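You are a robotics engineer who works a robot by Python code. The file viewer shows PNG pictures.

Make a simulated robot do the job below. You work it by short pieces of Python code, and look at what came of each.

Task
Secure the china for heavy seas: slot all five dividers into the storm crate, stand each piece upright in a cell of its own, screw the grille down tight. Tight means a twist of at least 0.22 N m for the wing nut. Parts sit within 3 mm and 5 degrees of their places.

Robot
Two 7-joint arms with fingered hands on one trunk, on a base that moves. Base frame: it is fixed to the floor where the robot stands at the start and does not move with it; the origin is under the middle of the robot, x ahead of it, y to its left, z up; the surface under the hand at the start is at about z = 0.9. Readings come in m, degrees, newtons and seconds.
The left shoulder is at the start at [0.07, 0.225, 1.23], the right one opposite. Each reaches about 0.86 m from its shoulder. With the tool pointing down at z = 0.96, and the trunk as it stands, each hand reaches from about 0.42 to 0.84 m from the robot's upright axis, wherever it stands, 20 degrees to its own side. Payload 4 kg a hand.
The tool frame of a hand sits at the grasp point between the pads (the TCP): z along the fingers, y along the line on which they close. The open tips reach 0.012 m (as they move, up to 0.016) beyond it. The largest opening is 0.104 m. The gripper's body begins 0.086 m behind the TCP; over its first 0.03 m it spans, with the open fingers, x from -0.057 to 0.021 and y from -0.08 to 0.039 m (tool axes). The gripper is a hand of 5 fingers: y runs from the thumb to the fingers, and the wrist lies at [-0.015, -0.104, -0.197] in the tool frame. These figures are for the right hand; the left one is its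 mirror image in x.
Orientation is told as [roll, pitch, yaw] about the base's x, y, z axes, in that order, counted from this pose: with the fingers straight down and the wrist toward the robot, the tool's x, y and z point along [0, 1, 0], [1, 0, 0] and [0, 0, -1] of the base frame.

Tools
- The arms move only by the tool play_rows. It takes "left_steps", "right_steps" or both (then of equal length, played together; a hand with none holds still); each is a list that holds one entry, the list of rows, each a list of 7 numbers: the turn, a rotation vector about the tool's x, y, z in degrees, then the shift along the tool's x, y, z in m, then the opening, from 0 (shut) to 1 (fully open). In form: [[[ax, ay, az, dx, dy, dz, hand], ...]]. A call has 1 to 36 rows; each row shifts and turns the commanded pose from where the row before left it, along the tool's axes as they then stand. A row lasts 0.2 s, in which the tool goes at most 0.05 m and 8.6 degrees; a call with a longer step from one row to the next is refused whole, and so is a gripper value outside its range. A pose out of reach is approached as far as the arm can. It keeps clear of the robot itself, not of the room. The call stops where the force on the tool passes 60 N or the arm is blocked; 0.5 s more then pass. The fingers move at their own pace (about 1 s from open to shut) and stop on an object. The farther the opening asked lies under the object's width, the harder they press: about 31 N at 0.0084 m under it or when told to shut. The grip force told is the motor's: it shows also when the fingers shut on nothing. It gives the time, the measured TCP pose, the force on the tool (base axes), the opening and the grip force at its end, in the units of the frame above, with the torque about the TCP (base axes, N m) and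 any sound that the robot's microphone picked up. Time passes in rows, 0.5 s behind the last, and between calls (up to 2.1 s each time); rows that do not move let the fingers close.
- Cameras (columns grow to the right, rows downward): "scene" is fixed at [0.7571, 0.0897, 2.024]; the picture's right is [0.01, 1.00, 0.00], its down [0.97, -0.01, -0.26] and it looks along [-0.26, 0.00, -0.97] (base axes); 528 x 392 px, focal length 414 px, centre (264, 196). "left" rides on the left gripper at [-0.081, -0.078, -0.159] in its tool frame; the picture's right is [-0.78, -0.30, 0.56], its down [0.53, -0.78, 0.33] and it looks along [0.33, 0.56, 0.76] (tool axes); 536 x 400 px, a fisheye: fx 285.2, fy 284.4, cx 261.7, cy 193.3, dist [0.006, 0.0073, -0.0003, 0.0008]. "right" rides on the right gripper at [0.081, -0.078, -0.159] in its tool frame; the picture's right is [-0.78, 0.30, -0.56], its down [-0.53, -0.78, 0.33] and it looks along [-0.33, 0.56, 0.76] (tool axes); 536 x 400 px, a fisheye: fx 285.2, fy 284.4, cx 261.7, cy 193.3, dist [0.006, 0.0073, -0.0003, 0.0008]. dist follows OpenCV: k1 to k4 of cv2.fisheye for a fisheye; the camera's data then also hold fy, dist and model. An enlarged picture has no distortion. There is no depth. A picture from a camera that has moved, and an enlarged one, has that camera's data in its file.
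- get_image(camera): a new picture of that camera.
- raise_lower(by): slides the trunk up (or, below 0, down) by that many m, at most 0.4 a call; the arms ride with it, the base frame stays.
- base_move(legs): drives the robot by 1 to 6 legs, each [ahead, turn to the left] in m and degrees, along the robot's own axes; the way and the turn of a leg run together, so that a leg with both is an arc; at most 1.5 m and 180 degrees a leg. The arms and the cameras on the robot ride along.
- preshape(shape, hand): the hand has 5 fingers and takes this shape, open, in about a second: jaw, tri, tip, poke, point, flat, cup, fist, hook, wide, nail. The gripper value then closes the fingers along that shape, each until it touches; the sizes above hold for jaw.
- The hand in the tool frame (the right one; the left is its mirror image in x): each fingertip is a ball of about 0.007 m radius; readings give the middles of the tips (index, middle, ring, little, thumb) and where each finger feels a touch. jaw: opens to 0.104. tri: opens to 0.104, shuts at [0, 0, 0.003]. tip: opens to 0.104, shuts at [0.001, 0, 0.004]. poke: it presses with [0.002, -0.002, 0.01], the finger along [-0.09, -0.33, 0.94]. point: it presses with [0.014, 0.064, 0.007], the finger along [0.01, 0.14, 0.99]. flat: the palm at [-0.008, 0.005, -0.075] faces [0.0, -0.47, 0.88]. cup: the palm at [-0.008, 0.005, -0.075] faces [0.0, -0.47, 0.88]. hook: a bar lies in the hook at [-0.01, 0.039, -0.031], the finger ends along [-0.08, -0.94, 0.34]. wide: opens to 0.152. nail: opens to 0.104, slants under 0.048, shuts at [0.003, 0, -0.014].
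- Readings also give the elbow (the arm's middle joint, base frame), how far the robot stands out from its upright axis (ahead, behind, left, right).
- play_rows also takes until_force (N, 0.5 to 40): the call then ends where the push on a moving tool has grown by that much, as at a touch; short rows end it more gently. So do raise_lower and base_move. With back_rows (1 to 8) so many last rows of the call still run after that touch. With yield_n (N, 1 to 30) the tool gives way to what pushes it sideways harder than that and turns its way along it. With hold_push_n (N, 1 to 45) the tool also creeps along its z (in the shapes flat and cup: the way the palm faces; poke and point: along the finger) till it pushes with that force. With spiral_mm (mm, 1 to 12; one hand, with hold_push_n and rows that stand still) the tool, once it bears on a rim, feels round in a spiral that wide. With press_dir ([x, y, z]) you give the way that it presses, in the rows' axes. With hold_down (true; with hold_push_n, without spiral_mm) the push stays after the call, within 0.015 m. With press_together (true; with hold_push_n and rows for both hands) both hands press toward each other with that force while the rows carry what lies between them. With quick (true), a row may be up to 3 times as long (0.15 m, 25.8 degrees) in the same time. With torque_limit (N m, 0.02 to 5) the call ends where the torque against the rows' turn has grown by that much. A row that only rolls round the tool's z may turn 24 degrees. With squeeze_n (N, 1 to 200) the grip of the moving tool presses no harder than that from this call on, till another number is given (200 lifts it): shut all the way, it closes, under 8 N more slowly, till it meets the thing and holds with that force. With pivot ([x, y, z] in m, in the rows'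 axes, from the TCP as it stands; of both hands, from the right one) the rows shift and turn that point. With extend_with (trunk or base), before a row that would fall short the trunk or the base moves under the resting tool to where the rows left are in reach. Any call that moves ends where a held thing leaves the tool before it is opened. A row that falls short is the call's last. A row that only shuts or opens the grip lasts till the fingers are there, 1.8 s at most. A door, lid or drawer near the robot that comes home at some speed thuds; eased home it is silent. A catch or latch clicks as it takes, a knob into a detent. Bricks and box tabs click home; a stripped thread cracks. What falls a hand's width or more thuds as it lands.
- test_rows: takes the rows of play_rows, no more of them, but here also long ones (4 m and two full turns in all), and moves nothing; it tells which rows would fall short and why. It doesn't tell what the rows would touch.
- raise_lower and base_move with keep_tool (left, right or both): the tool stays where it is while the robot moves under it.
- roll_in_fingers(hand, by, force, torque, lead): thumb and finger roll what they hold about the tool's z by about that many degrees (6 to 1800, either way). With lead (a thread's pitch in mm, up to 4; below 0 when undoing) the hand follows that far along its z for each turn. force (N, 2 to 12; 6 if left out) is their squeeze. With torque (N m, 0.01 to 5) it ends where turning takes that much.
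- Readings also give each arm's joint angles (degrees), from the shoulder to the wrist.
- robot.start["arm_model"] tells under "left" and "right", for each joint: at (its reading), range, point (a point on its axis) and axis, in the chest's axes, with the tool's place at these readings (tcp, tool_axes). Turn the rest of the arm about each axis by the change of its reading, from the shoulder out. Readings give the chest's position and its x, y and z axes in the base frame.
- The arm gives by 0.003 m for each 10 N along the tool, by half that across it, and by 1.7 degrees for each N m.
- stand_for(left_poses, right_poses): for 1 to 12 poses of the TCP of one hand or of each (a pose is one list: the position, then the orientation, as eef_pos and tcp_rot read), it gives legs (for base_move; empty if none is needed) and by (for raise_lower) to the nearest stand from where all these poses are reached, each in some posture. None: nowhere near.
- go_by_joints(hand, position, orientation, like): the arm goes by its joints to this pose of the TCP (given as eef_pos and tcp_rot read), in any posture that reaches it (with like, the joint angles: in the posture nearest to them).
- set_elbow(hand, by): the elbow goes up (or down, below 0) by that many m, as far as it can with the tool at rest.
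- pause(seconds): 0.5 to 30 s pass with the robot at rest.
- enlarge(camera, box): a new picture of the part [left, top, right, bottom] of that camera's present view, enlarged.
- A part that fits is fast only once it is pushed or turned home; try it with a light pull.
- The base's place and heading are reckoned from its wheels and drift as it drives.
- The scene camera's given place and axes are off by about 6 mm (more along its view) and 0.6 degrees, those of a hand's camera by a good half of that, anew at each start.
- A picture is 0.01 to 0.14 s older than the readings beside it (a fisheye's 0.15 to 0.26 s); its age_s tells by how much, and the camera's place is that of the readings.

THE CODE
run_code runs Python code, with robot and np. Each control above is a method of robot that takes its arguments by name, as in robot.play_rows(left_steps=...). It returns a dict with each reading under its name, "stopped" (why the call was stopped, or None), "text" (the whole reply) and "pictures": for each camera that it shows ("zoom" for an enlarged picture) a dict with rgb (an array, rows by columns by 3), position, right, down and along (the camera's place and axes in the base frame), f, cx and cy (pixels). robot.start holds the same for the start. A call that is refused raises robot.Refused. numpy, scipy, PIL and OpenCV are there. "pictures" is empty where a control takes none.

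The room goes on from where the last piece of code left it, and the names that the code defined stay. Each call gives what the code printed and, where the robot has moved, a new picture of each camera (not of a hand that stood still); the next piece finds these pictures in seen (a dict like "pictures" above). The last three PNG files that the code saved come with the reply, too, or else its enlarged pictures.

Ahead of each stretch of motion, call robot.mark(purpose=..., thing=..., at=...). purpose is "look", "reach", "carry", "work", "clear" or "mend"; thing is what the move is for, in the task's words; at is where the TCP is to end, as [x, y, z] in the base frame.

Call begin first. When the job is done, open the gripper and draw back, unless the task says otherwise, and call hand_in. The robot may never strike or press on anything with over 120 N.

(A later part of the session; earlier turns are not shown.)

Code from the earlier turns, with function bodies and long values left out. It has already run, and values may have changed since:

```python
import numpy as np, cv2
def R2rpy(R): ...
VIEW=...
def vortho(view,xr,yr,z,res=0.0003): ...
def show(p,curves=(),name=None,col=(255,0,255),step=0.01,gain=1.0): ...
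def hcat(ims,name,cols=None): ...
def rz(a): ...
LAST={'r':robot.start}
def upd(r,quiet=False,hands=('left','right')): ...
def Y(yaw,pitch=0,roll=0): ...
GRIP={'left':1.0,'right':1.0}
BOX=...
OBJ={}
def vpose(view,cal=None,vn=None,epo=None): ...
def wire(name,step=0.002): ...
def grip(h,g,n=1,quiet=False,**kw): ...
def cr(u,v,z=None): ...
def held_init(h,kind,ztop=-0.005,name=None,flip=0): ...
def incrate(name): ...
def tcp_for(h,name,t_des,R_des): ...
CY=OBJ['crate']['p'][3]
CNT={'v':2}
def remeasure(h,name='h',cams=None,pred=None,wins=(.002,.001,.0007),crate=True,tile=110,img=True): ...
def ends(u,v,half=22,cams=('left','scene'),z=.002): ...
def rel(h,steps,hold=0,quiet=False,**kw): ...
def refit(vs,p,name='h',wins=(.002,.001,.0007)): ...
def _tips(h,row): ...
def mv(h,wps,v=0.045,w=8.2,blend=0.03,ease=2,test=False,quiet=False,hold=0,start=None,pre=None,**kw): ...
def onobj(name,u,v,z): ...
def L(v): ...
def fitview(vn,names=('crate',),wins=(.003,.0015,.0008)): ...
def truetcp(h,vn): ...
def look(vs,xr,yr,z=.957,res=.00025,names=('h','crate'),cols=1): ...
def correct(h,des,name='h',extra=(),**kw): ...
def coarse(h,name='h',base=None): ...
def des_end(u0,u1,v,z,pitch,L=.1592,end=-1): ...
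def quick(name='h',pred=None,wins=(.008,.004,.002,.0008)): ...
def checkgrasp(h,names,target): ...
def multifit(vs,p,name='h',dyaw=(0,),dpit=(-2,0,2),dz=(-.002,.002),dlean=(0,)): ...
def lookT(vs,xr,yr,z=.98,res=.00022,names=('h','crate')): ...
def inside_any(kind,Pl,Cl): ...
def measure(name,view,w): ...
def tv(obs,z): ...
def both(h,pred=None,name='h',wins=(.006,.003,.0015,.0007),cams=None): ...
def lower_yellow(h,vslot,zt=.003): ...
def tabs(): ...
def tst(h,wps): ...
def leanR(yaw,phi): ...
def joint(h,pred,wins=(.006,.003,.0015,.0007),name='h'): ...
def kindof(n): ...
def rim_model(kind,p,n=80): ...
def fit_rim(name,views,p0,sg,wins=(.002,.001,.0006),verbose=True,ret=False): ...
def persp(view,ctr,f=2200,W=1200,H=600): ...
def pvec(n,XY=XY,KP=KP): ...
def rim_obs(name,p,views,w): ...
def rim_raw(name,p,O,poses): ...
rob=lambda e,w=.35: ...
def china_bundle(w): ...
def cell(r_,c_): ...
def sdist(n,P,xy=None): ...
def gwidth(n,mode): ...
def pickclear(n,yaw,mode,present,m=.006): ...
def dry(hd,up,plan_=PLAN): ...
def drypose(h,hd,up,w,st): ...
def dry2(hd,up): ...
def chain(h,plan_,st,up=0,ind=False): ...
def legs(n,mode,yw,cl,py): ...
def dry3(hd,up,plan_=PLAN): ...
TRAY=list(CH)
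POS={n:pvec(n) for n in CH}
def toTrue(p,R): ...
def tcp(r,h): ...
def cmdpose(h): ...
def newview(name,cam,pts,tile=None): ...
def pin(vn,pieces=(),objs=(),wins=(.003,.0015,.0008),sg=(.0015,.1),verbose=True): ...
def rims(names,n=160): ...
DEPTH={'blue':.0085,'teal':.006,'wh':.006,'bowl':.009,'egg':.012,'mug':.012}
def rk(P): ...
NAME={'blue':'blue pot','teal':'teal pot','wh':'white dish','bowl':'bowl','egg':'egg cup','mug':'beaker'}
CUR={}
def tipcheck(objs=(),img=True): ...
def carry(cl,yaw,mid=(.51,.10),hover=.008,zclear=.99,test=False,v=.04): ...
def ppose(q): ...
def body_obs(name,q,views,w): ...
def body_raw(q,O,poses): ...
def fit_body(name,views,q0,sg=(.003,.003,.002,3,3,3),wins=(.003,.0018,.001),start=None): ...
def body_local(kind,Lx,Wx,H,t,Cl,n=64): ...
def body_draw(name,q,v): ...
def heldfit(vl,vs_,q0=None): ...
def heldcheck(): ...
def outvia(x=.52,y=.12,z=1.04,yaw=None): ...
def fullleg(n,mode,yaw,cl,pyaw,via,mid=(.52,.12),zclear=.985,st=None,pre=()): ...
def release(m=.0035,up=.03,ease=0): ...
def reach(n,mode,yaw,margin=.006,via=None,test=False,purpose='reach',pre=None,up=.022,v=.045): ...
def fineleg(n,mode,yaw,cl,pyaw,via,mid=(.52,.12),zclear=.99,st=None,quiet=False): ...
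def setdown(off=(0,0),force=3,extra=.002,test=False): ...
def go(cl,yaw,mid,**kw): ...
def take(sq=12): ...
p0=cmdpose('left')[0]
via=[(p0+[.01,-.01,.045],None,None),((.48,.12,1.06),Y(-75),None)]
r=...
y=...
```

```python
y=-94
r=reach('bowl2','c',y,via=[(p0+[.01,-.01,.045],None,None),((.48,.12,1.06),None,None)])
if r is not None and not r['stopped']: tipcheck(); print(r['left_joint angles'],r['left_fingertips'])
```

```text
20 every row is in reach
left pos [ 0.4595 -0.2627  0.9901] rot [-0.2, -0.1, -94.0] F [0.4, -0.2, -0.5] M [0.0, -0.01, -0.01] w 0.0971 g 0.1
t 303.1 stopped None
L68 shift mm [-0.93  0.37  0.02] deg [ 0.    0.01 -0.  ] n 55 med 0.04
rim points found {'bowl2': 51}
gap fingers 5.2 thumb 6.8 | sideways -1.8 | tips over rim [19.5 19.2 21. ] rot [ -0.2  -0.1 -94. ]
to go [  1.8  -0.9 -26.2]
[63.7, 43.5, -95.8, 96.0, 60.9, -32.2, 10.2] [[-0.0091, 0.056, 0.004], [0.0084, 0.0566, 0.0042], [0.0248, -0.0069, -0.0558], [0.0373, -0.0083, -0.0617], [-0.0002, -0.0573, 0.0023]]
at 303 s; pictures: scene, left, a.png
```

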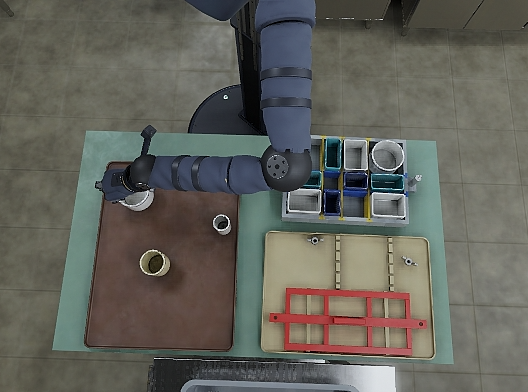

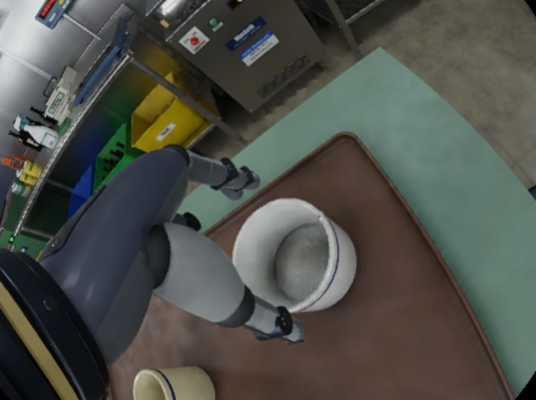

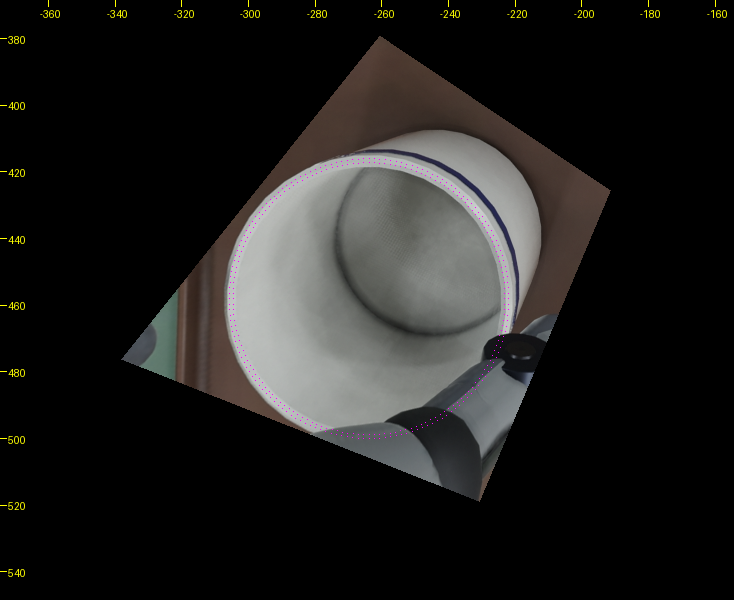

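```python
r=go((1,1),CY-135,(.42,-.02),zclear=1.015)
```

```text
left pos [ 0.4627 -0.264   0.9634] rot [-0.2, 0.0, -94.0] F [0.5, -0.1, 0.2] M [0.02, 0.03, 0.01] w 0.0971 g 0.0
t 304.8 stopped None
left pos [ 0.4624 -0.2635  0.9635] rot [-0.2, -0.1, -94.0] F [-0.4, 0.4, -0.6] M [-0.01, -0.02, 0.0] w 0.0884 g 11.9
t 306.3 stopped None
tips [[-0.0074, 0.0509, 0.0056], [0.0083, 0.045, 0.0037], [-0.0002, -0.0484, 0.0045]] touch [[-0.0094, 0.0417, -0.0027], [0.0072, 0.04, 0.0041], None, None, [0.0004, -0.0437, -0.0021]]
19 every row is in reach
left pos [0.359  0.2008 1.0234] rot [-0.2, 0.0, -138.4] F [-0.6, -0.8, -1.8] M [0.01, 0.0, -0.02] w 0.0879 g 11.8
t 310.9 stopped None
touch [[-0.009, 0.042, -0.0029], [0.0078, 0.0405, 0.0038], None, None, [0.0003, -0.0434, -0.0013]]
L69 shift mm [-0.87  0.69 -0.45] deg [0.03 0.02 0.04] n 73 med 0.11
inliers [19, 36, 29, 4] | tcp-cell [-0.4  1.6 68.5] | top-cell [-0.3  3.2 71.7] | bottom-cell [1.  2.7 9.1] | yaw err 0.00 tilt [-0.54 -1.17]
[65.8, 112.9, -119.9, 122.2, 118.0, -47.6, -117.6]
at 311 s; pictures: scene, left, a.png
```

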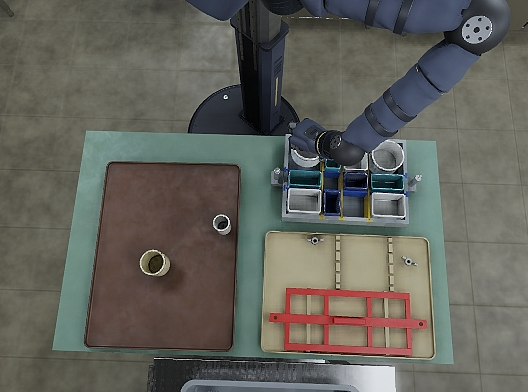

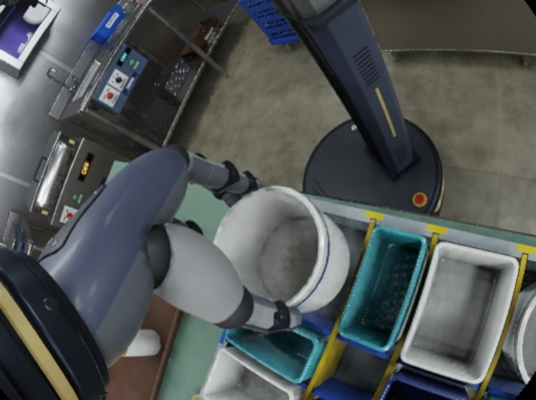

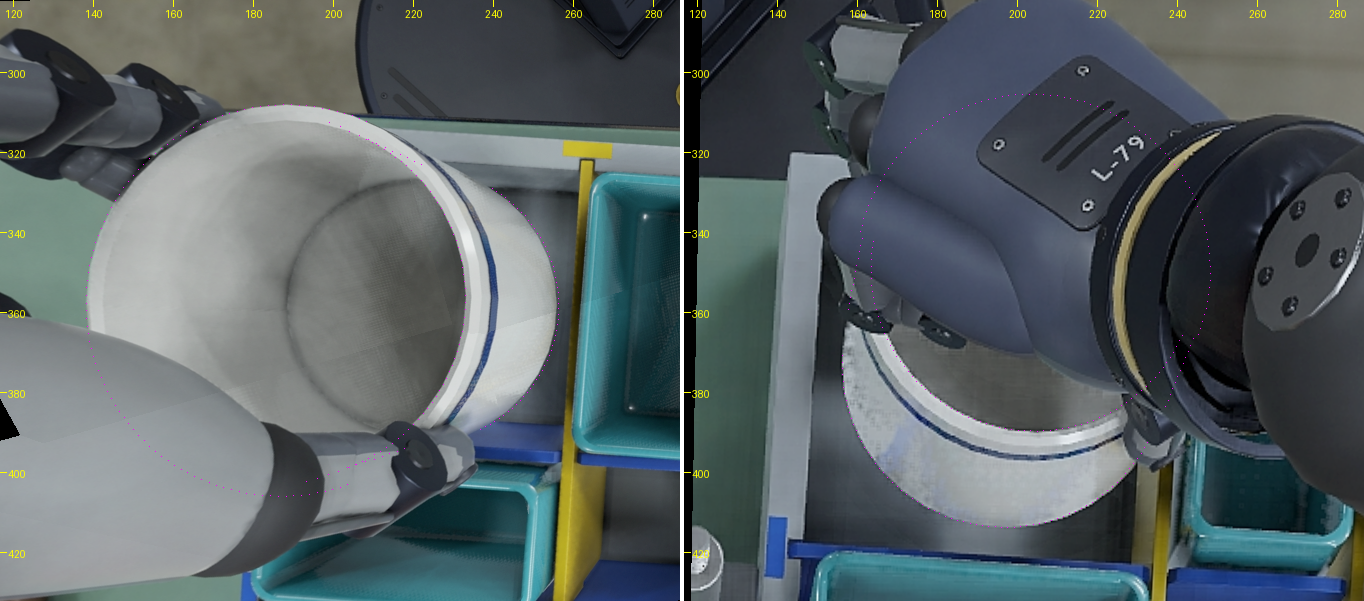

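```python
r=setdown()
```

```text
19 every row is in reach
left pos [0.3581 0.197  0.9684] rot [-1.2, -0.3, -138.5] F [-0.1, 0.7, -2.4] M [0.03, 0.06, -0.02] w 0.0879 g 11.7
t 314.8 stopped stopped in row 17 (left hand): the force on the tool changed by as much as was asked; the commanded pose now lies on the row's line, as far along as the tool got
went down 53.5 of 54.1 mm [[-0.0092, 0.042, -0.0032], [0.0078, 0.0406, 0.0039], None, None, [0.0003, -0.043, -0.0008]] 0.0879 meanF None
at 315 s; pictures: scene, left, a.png
```

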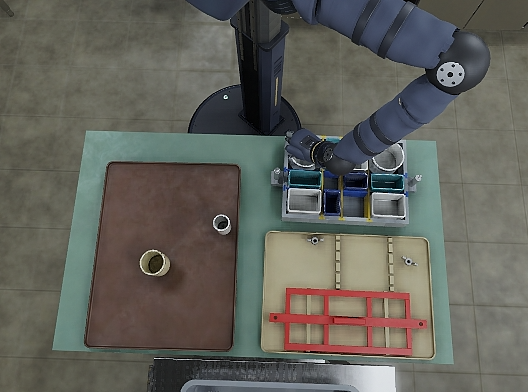

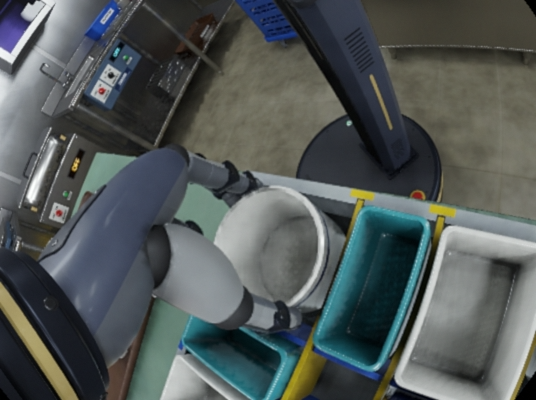

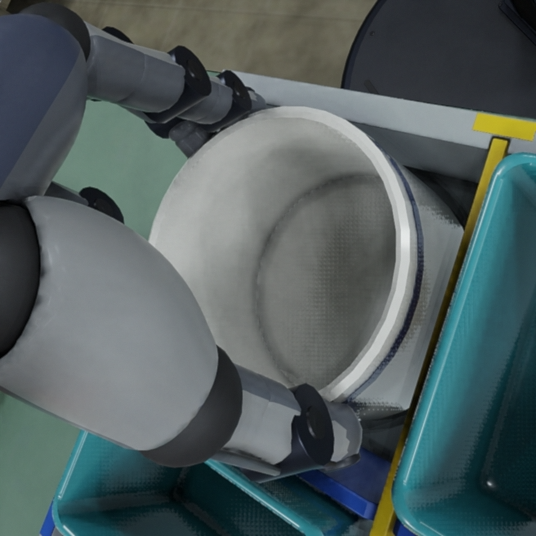

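```python
r=release(m=.0035,up=.045); print(r['left_joint angles'])
robot.mark(purpose='reach',thing=NAME['egg'],at=rk(np.r_[POS['egg'][:2],.967]))
r=upd(robot.preshape(shape='tip',hand='left'),hands=('left',)); GRIP['left']=1.; print(r['left_fingertips'])
```

```text
left pos [0.3577 0.1969 1.0136] rot [-1.2, -0.3, -138.5] F [-0.5, -0.6, 0.3] M [-0.03, 0.02, 0.0] w 0.0941 g 0.1
t 318.8 stopped None
[61.0, 109.9, -117.7, 121.4, 120.0, -44.9, -118.0]
left pos [0.3575 0.1968 1.0135] rot [-1.2, -0.3, -138.5] F [-0.5, -0.8, -0.3] M [-0.02, -0.03, -0.02] w 0.1002 g 0.1
t 319.7 stopped None
[[0.0003, 0.0538, 0.0042], [0.0082, -0.0041, -0.0424], [0.0244, -0.0067, -0.0544], [0.0356, -0.0085, -0.062], [-0.0002, -0.059, 0.002]]
at 320 s; pictures: scene, left
```

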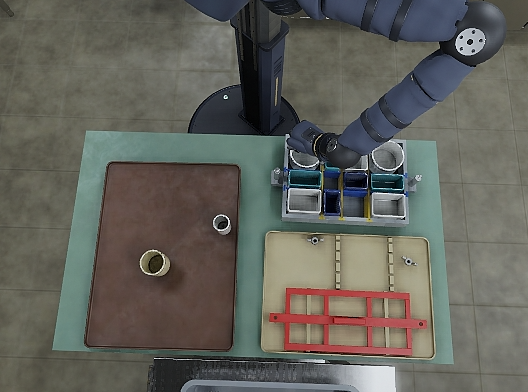

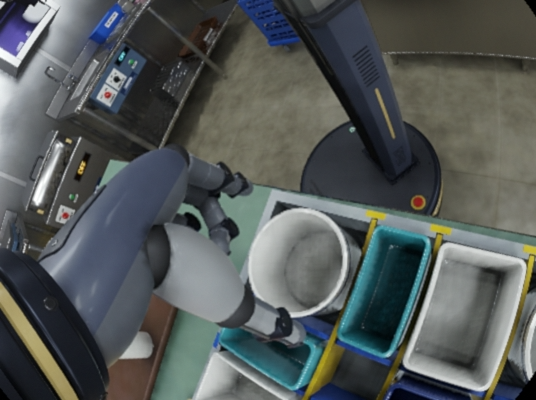

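```python
DEPTH['egg']=.007; DEPTH['mug']=.007
def tipcheck(objs=(),img=True,two=False):
    n=CUR['n']; CNT['v']+=1; vn='L%d'%CNT['v']; p,_=tcp(LAST['r'],'left')
    pieces=[k for k in TRAY if np.linalg.norm(POS[k][:2]-p[:2])<.2]
    newview(vn,'left',np.vstack(rims(pieces,24)+[wire(o,.02) for o in objs]),tile=130); pin(vn,pieces,objs)
    print('rim points found',{k:int((abs(rim_raw(k,POS[k],rim_obs(k,POS[k],[vn],.001),{vn:vpose(vn)}))<.0003).sum()) for k in pieces})
    p,R=truetcp('left',vn); W=p+np.array(LAST['r']['left_fingertips'])@R.T; Rg=rz(CUR['yaw'])
    q=(W[[0,0 if two else 1,4]]-POS[n][:3])@Rg*1000; hw=CUR['w']*500
    gf=(q[0,0]+q[1,0])/2-7-hw; gt=-q[2,0]-7.7-hw; side=(q[0,1]+q[1,1])/4+q[2,1]/2; zm=(q[0,2]+q[1,2])/4+q[2,2]/2
    print('gap fingers %.1f thumb %.1f | sideways %.1f | tips over rim'%(gf,gt,side),q[:,2].round(1),'rot',R2rpy(R).round(1))
    CUR['d']=Rg@np.array([-(gf-gt)/2,-side,-zm-DEPTH[kindof(n)]*1000])/1000; print('to go',(CUR['d']*1000).round(1))
    c=POS[n]; show(vortho(vn,(c[0]-.09,c[0]+.09),(c[1]-.11,c[1]+.11),c[2],.0003),rims(pieces),'a.png',step=.02); return vn
p0=cmdpose('left')[0]; y=CY-135
via=[(p0+[.02,-.02,.035],Y(y),None)]
if fineleg('egg','c',y,(2,2),CY-135,via,mid=(.50,.13),zclear=.995):
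    r=reach('egg','c',y,via=via)
    if r is not None and not r['stopped']: tipcheck(two=True); print(r['left_joint angles'],r['left_fingertips'])
```

```text
egg (2, 2) -139 11 15 | every row is in reach
10 every row is in reach
left pos [ 0.5521 -0.0263  0.9972] rot [0.1, 0.0, -138.6] F [0.8, 1.3, -0.3] M [0.0, 0.0, 0.01] w 0.0577 g 0.1
t 322.4 stopped None
L70 shift mm [ 0.51  0.92 -0.9 ] deg [ 0.02 -0.01  0.  ] n 80 med 0.02
rim points found {'egg': 78, 'mug': 0}
gap fingers 6.0 thumb 9.1 | sideways 1.7 | tips over rim [18.4 18.4 19.8] rot [   0.1    0.  -138.6]
to go [ -2.3   0.3 -26.1]
[68.2, 68.0, -101.3, 85.3, 127.6, -57.1, -101.2] [[0.0004, 0.0356, 0.0042], [0.0093, -0.0038, -0.0464], [0.0252, -0.0076, -0.0552], [0.0356, -0.0085, -0.062], [0.0006, -0.0372, 0.0028]]
at 322 s; pictures: scene, left, a.png
```

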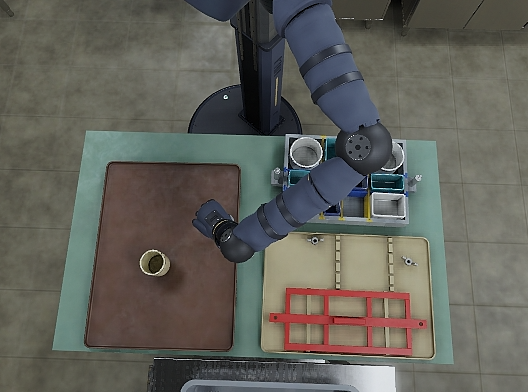

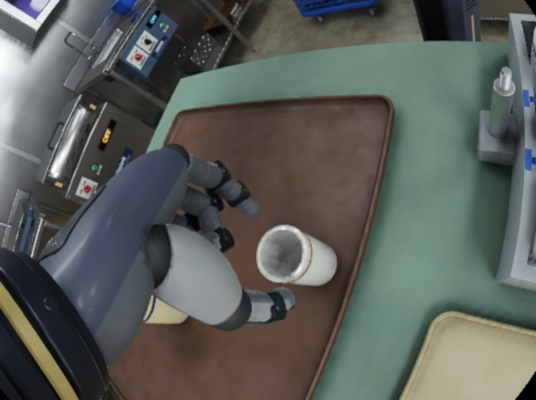

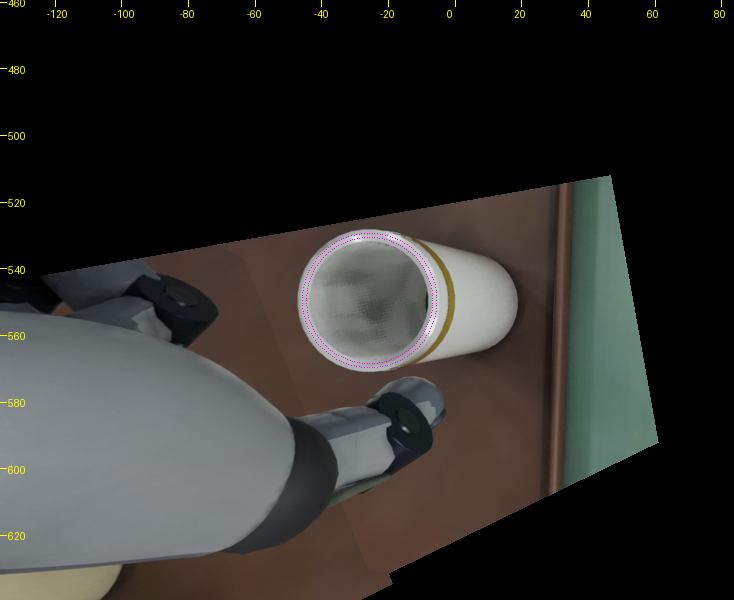

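```python
CUR['d'][:2]*=.85
r=take(sq=8)
```

```text
left pos [ 0.5499 -0.0256  0.9687] rot [0.1, 0.0, -138.6] F [-0.9, -0.3, 0.0] M [-0.01, 0.02, -0.01] w 0.0577 g 0.1
t 324.0 stopped None
left pos [ 0.5501 -0.0255  0.9689] rot [0.1, 0.0, -138.6] F [-0.1, 0.6, -0.3] M [0.04, 0.01, -0.03] w 0.0352 g 7.5
t 326.1 stopped None
tips [[0.0004, 0.0237, 0.0034], [0.0094, -0.0031, -0.0549], [0.0004, -0.0277, 0.0032]] touch [[0.0005, 0.0191, 0.0034], None, None, None, [0.0006, -0.0215, 0.0025]]
at 326 s; pictures: scene, left
```

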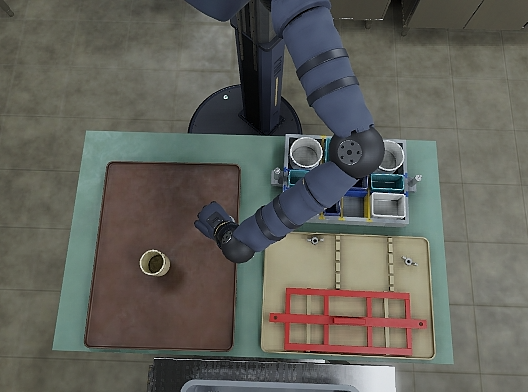

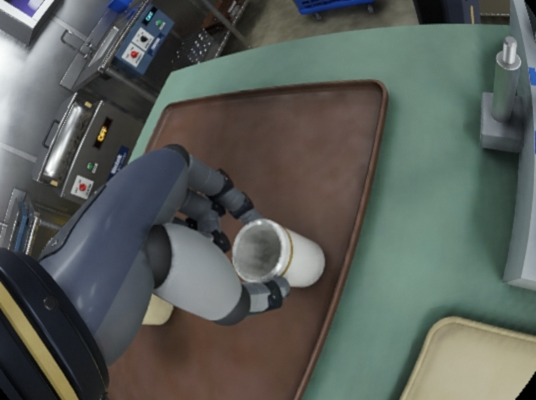

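```python
r=carry((2,2),CY-135,mid=(.505,.13),zclear=.995,hover=.02)
if r is not None and not r['stopped']: heldcheck(); print(r['left_joint angles'])
```

```text
13 every row is in reach
left pos [0.4386 0.2697 1.0402] rot [0.1, 0.0, -138.6] F [0.0, -0.4, -0.9] M [0.04, 0.02, -0.02] w 0.0353 g 8.1
t 329.6 stopped None
touch [[-0.0001, 0.0185, 0.0041], None, None, None, [0.0012, -0.0223, 0.003]]
L71 shift mm [1.16 0.77 0.74] deg [ 0.01 -0.   -0.07] n 188 med 0.08
inliers [34, 27, 56, 17] | tcp-cell [ 2.4  1.8 86.5] | top-cell [ 2.7  1.  91. ] | bottom-cell [ 2.4  0.5 21.4] | yaw err 0.00 tilt [-0.38  0.21]
[67.8, 113.9, -113.7, 104.4, 127.8, -64.0, -131.2]
at 330 s; pictures: scene, left, a.png
```

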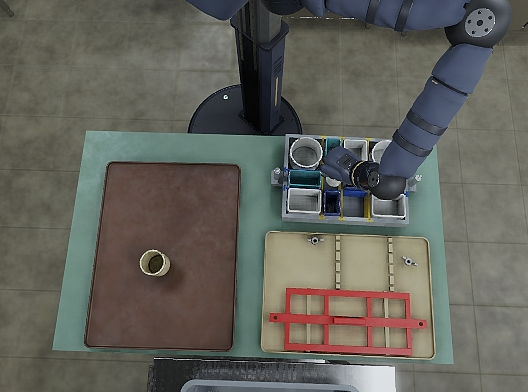

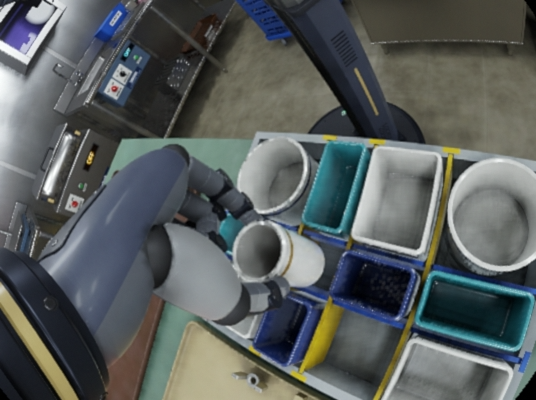

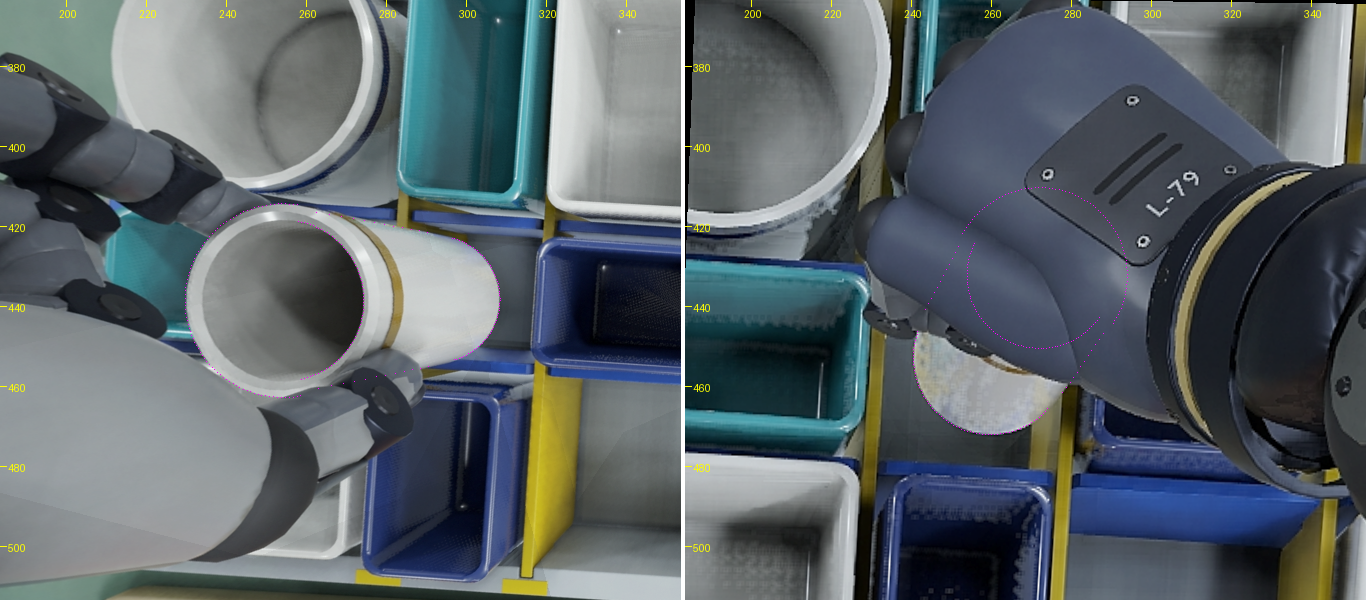

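```python
r=setdown(force=2.5)
```

```text
21 every row is in reach
left pos [0.4348 0.2681 0.9747] rot [0.1, 0.1, -138.6] F [0.9, -0.1, 1.1] M [0.01, -0.02, -0.01] w 0.0347 g 7.8
t 334.2 stopped stopped in row 21 (left hand): the force on the tool changed by as much as was asked; the commanded pose now lies on the row's line, as far along as the tool got
went down 66.3 of 66.4 mm [[-0.0006, 0.0189, 0.0044], None, None, None, [0.0009, -0.0221, 0.0035]] 0.0347 meanF [0.35, -0.07, 2.01]
at 334 s; pictures: scene, left, a.png
```

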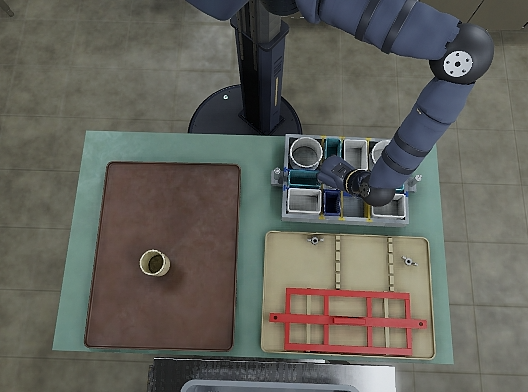

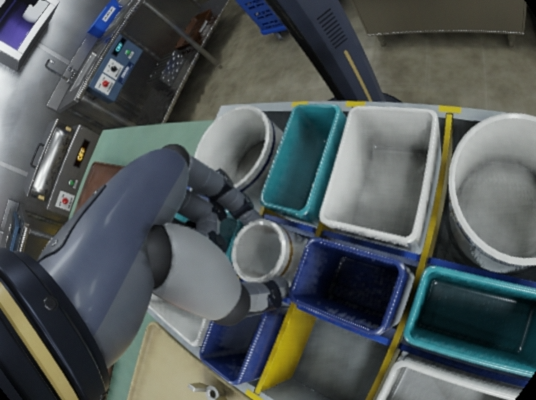

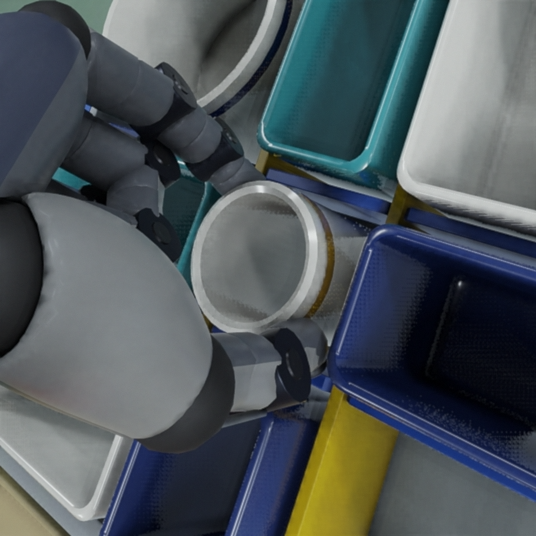

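```python
r=release(m=.0015); print(r['left_joint angles'])
p0=cmdpose('left')[0]
via=[(p0+[.01,-.01,.04],None,None),((.54,.08,1.055),None,None)]
for y,py in ((CY-135,CY-135),(-115,CY-135),(-90,CY-45)):
    if fineleg('mug','c',y,(3,3),py,via,mid=(.58,.12),zclear=.995): break
r=reach('mug','c',y,via=via)
if r is not None and not r['stopped']: tipcheck(two=True); print(r['left_joint angles'],r['left_fingertips'])
```

```text
left pos [0.4342 0.2692 1.0051] rot [0.2, 0.1, -138.6] F [0.1, 0.2, -0.2] M [0.05, 0.03, 0.01] w 0.0449 g 0.1
t 336.3 stopped None
[68.2, 109.1, -120.6, 100.8, 130.5, -58.3, -135.6]
mug (3, 3) -139 16 20 | left hand would fall short: row 16 (row 16: joint 4 at its end (1 is at the shoulder); short by 0.009 m and 0.0 degrees; another p
mug (3, 3) -139 16 20 | every row is in reach
15 every row is in reach
left pos [ 0.6497 -0.197   0.9952] rot [0.0, 0.2, -115.3] F [-0.6, -0.5, -0.6] M [0.03, 0.02, 0.02] w 0.0785 g 0.2
t 340.1 stopped None
L72 shift mm [-0.02  0.77  0.13] deg [ 0. -0.  0.] n 74 med 0.03
rim points found {'mug': 70}
gap fingers 6.1 thumb 7.2 | sideways -0.3 | tips over rim [18.8 18.8 20.3] rot [   0.     0.2 -115.3]
to go [  0.1  -0.6 -26.5]
[70.1, 39.8, -97.9, 49.0, 133.3, -54.0, -85.3] [[0.0005, 0.045, 0.0037], [0.0086, -0.0043, -0.0486], [0.0249, -0.0063, -0.0556], [0.0357, -0.0085, -0.0624], [0.0, -0.046, 0.0025]]
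at 340 s; pictures: scene, left, a.png
```

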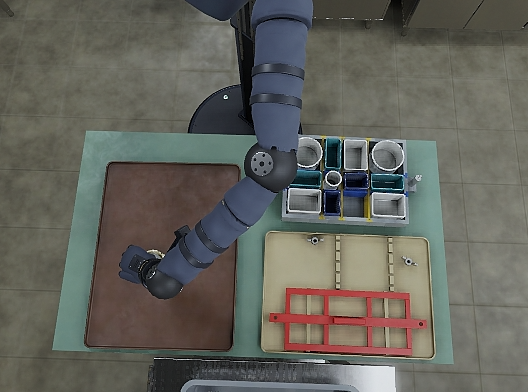

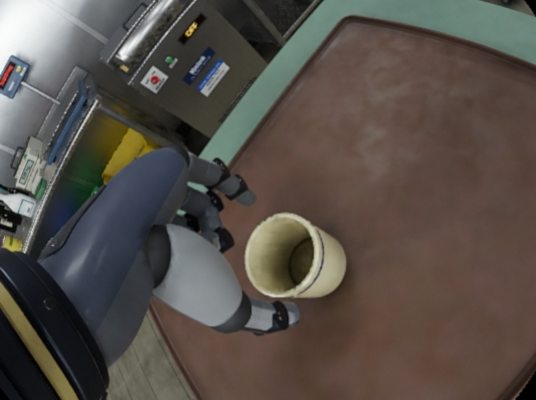

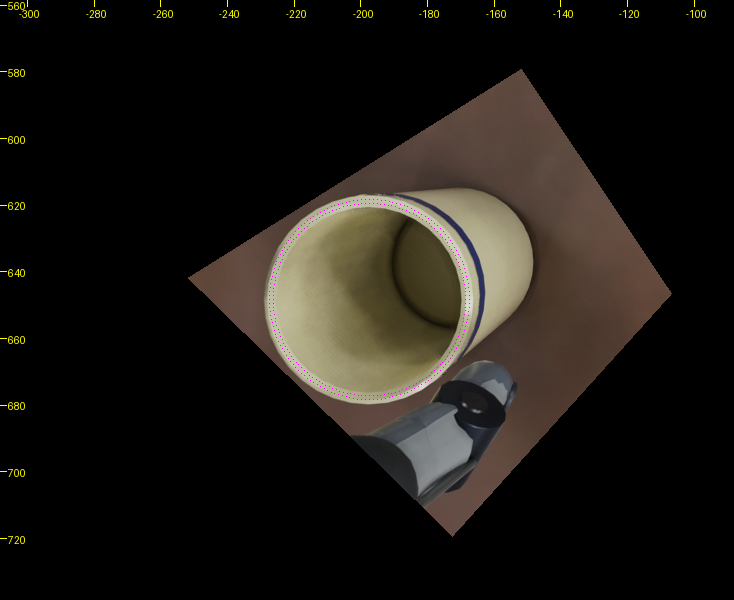

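```python
CUR['d'][2]+=.001
r=take(sq=10)
if not r['stopped'] and sum(t is not None for t in r['left_touch'])>=2 and abs(r['left_width']-CUR['w'])<.010:
    r=carry((3,3),CY-135,mid=(.58,.12),zclear=.995,hover=.02)
    if r is not None and not r['stopped']: heldcheck(); print(r['left_joint angles'])
```

```text
left pos [ 0.6501 -0.1976  0.9683] rot [-0.1, 0.2, -115.3] F [0.8, 0.1, 0.5] M [0.0, -0.01, -0.01] w 0.0785 g 0.1
t 341.7 stopped None
left pos [ 0.6503 -0.1973  0.968 ] rot [0.0, 0.2, -115.3] F [0.0, -1.1, 0.2] M [-0.01, 0.0, -0.02] w 0.0543 g 9.9
t 344.0 stopped None
tips [[-0.0005, 0.034, 0.0043], [0.0078, -0.0025, -0.056], [-0.0003, -0.0364, 0.0027]] touch [[0.0003, 0.0307, 0.0036], None, None, None, [0.0, -0.0307, 0.0028]]
19 every row is in reach
left pos [0.5033 0.329  1.0392] rot [-0.2, 0.3, -138.8] F [-0.3, 0.3, -1.8] M [-0.01, 0.0, 0.0] w 0.0545 g 10.0
t 348.7 stopped None
touch [[-0.0005, 0.0297, 0.0036], None, None, None, [0.0017, -0.03, 0.003]]
L73 shift mm [0.58 0.46 1.  ] deg [ 0.06 -0.02 -0.04] n 169 med 0.17
inliers [18, 30, 51, 9] | tcp-cell [ 0.6  2.9 85.7] | top-cell [ 1.8  3.1 90. ] | bottom-cell [ 2.   2.3 21.4] | yaw err 0.00 tilt [-0.66 -0.12]
[68.7, 107.5, -113.3, 83.5, 133.9, -74.7, -142.4]
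at 349 s; pictures: scene, left, a.png
```

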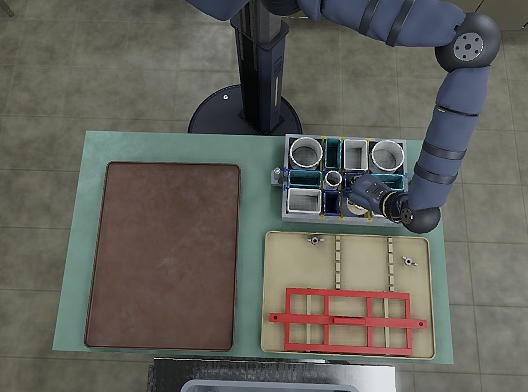

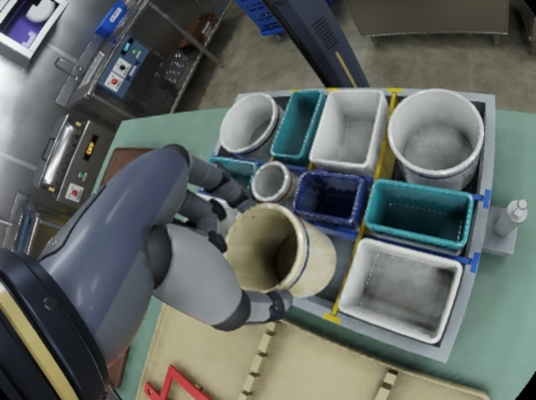

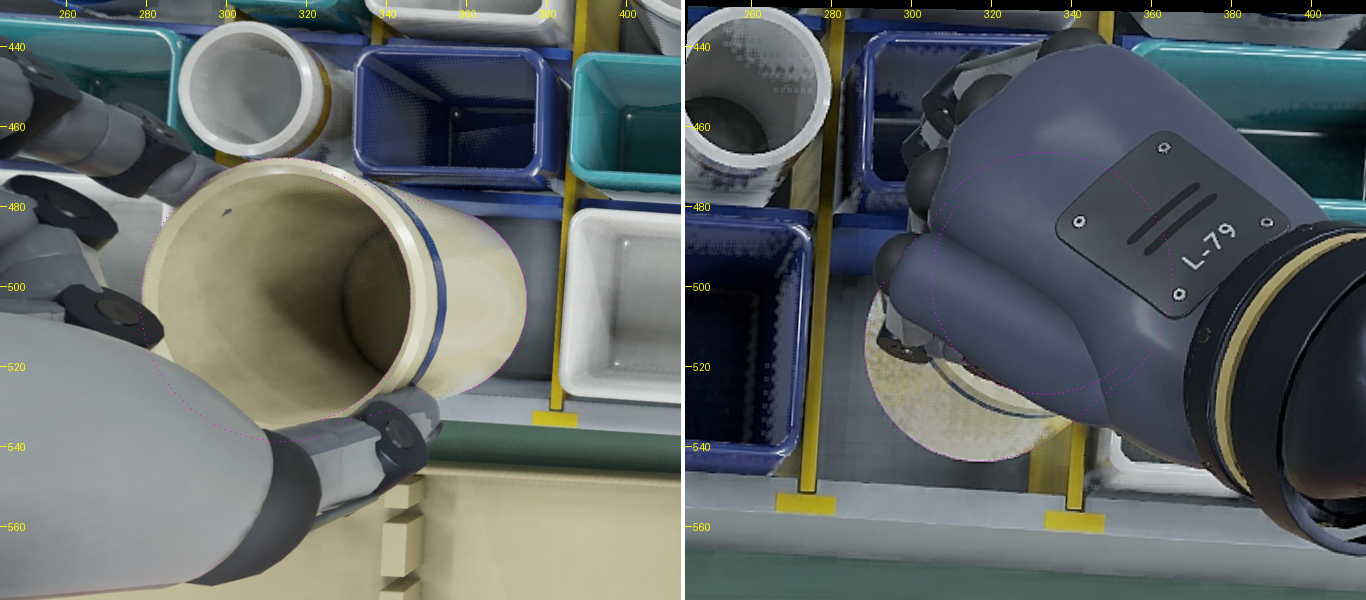

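```python
r=setdown(force=2.8)
```

```text
21 every row is in reach
left pos [0.5018 0.3243 0.9736] rot [-0.2, 0.4, -138.8] F [-0.1, 0.3, -0.8] M [0.02, -0.03, -0.01] w 0.0544 g 10.2
t 353.0 stopped stopped in row 19 (left hand): the force on the tool changed by as much as was asked; the commanded pose now lies on the row's line, as far along as the tool got
went down 66.4 of 66.4 mm [[-0.0006, 0.0294, 0.0037], None, None, None, [0.0013, -0.0305, 0.0023]] 0.0544 meanF None
at 353 s; pictures: scene, left, a.png
```

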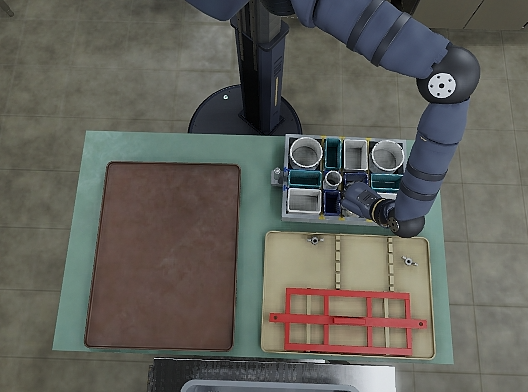

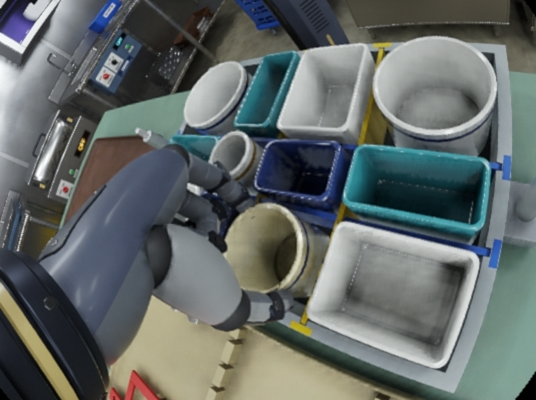

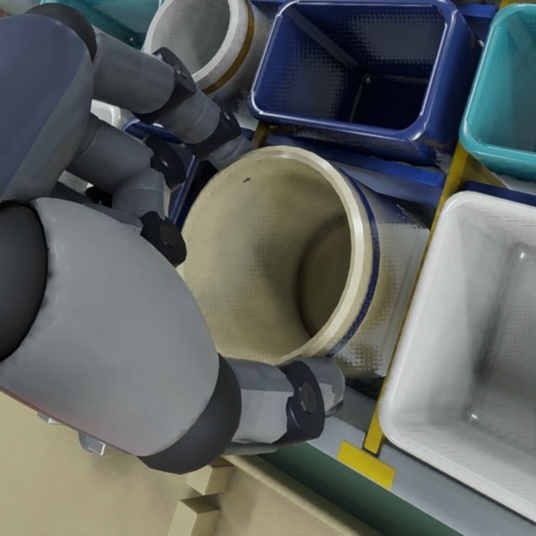

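```python
r=release(m=.002,up=.05); print(r['left_joint angles'])
r=upd(robot.pause(seconds=.5),hands=('left',))
print(BOX['red']); print({k:(v if k!='obs' else list(v)) for k,v in OBJ['grille0'].items()})
```

```text
left pos [0.502  0.3232 1.0241] rot [-0.2, 0.4, -138.8] F [0.0, -0.8, 0.0] M [0.03, 0.03, 0.02] w 0.0672 g 0.0
t 354.9 stopped None
[68.0, 105.5, -115.7, 82.8, 135.6, -71.8, -143.7]
left pos [0.5018 0.3236 1.024 ] rot [-0.2, 0.3, -138.8] F [-1.0, 0.4, -0.7] M [0.01, 0.02, 0.03] w 0.0672 g 0.1
t 355.4 stopped None
[((-0.076, -0.16, -0.004), (-0.06, 0.16, 0)), ((0.06, -0.16, -0.004), (0.076, 0.16, 0)), ((-0.011, -0.2, -0.004), (0.011, 0.2, 0)), ((-0.06, -0.16, -0.004), (0.06, -0.148, 0)), ((-0.06, -0.061, -0.004), (0.06, -0.049, 0)), ((-0.06, 0.049, -0.004), (0.06, 0.061, 0)), ((-0.06, 0.148, -0.004), (0.06, 0.16, 0))]
{'kind': 'red', 'p': array([ 0.7966,  0.2946,  0.9162, -3.067 ,  0.0007, -0.0077]), 'p0': array([ 0.795 ,  0.2962,  0.914 , -2.9   ,  0.    ,  0.    ]), 'sg': array([0.01, 0.01, 0.01, 3.  , 0.03, 0.03]), 'obs': ['S', 'L0', 'R0', 'L1', 'L26', 'L33', 'L37', 'L38']}
at 355 s; pictures: scene, left
```

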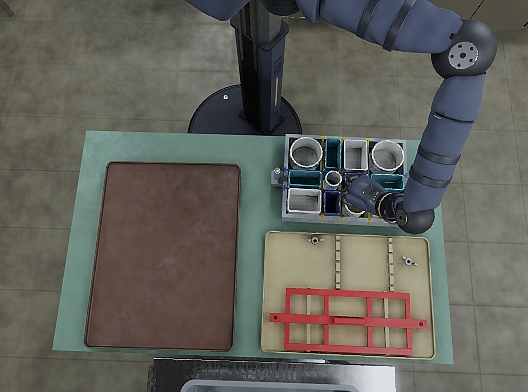

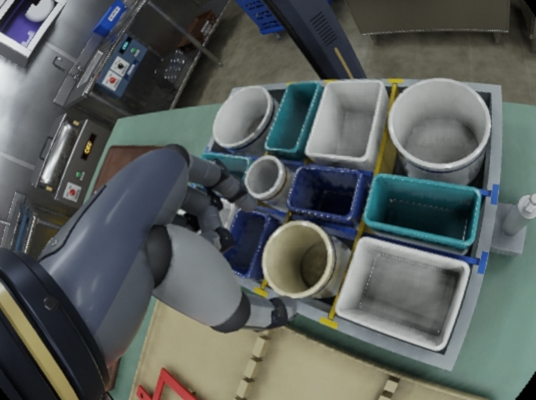

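```python
CNT['v']+=1; vS='S%d'%CNT['v']; vL='L%d'%CNT['v']
PR,PL=cr(0,-.185,.99),cr(0,.185,.99)
pts=np.vstack([wire('grille0',.015),wire('crate',.015),[PR,PL,[.589,.22,.92],[.646,.466,.92]],[cell(i,j) for i in (1,2,3) for j in (1,2,3,4)]])
print(newview(vS,'scene',pts),newview(vL,'left',np.vstack([wire('crate',.012),[PR,PL],[cell(i,j) for i in (1,2,3) for j in (1,2,3,4)]]),tile=110)); pin(vL,[],('crate',))
print(vS,vL,[k for k in VIEW])
a=show(vortho(vS,(.70,.89),(.08,.51),.9162,.0003),[wire('grille0',.003)],step=.02)
b=show(vortho(vS,(.29,.56),(.09,.52),.969,.0003),[],step=.02)
hcat([a,b],'a.png',1)
ims=[show(persp(v,(.7966,.2946,.925),f=2600,W=700,H=400),[wire('grille0',.004)]) for v in ('L26','L33','L37','L38')]
hcat(ims,'b.png',2)
```

```text
8 11
L74 shift mm [ 0.92  0.46 -0.43] deg [ 0.05 -0.03 -0.01] n 167 med 0.17
S74 L74 ['S', 'L0', 'R0', 'L1', 'L2', 'S2', 'L3', 'S3', 'L4', 'S4', 'L5', 'S5', 'L6', 'S6', 'L7', 'S7', 'L8', 'S8', 'L9', 'S9', 'L10', 'S10', 'L11', 'S11', 'L12', 'S12', 'L13', 'S13', 'L14', 'S14', 'L15', 'S15', 'S16', 'S17', 'S18', 'S19', 'L20', 'S20', 'L21', 'S21', 'L22', 'S22', 'L23', 'S23', 'L24', 'S24', 'L25', 'S25', 'L26', 'L27', 'S27', 'L28', 'S28', 'L29', 'S29', 'L30', 'S30', 'L31', 'S31', 'L32', 'S32', 'L33', 'L34', 'S34', 'L35', 'S35', 'L36', 'S36', 'L37', 'L38', 'L39', 'S39', 'L40', 'S40', 'L41', 'S41', 'L42', 'S42', 'L43', 'S43', 'L44', 'S44', 'L45', 'S45', 'SC', 'RC', 'LC', 'SD', 'LE', 'L46', 'SM', 'LM', 'L47', 'L48', 'S48', 'L49', 'L50', 'S50', 'L51', 'L52', 'L53', 'L54', 'S54', 'L55', 'S55', 'L56', 'L57', 'S57', 'L58', 'L59', 'S59', 'L60', 'L61', 'S61', 'L62', 'L63', 'S63', 'L64', 'L65', 'S65', 'L66', 'L67', 'S67', 'L68', 'L69', 'S69', 'L70', 'L71', 'S71', 'L72', 'L73', 'S73', 'S74', 'L74']
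at 355 s; pictures: a.png, b.png
```

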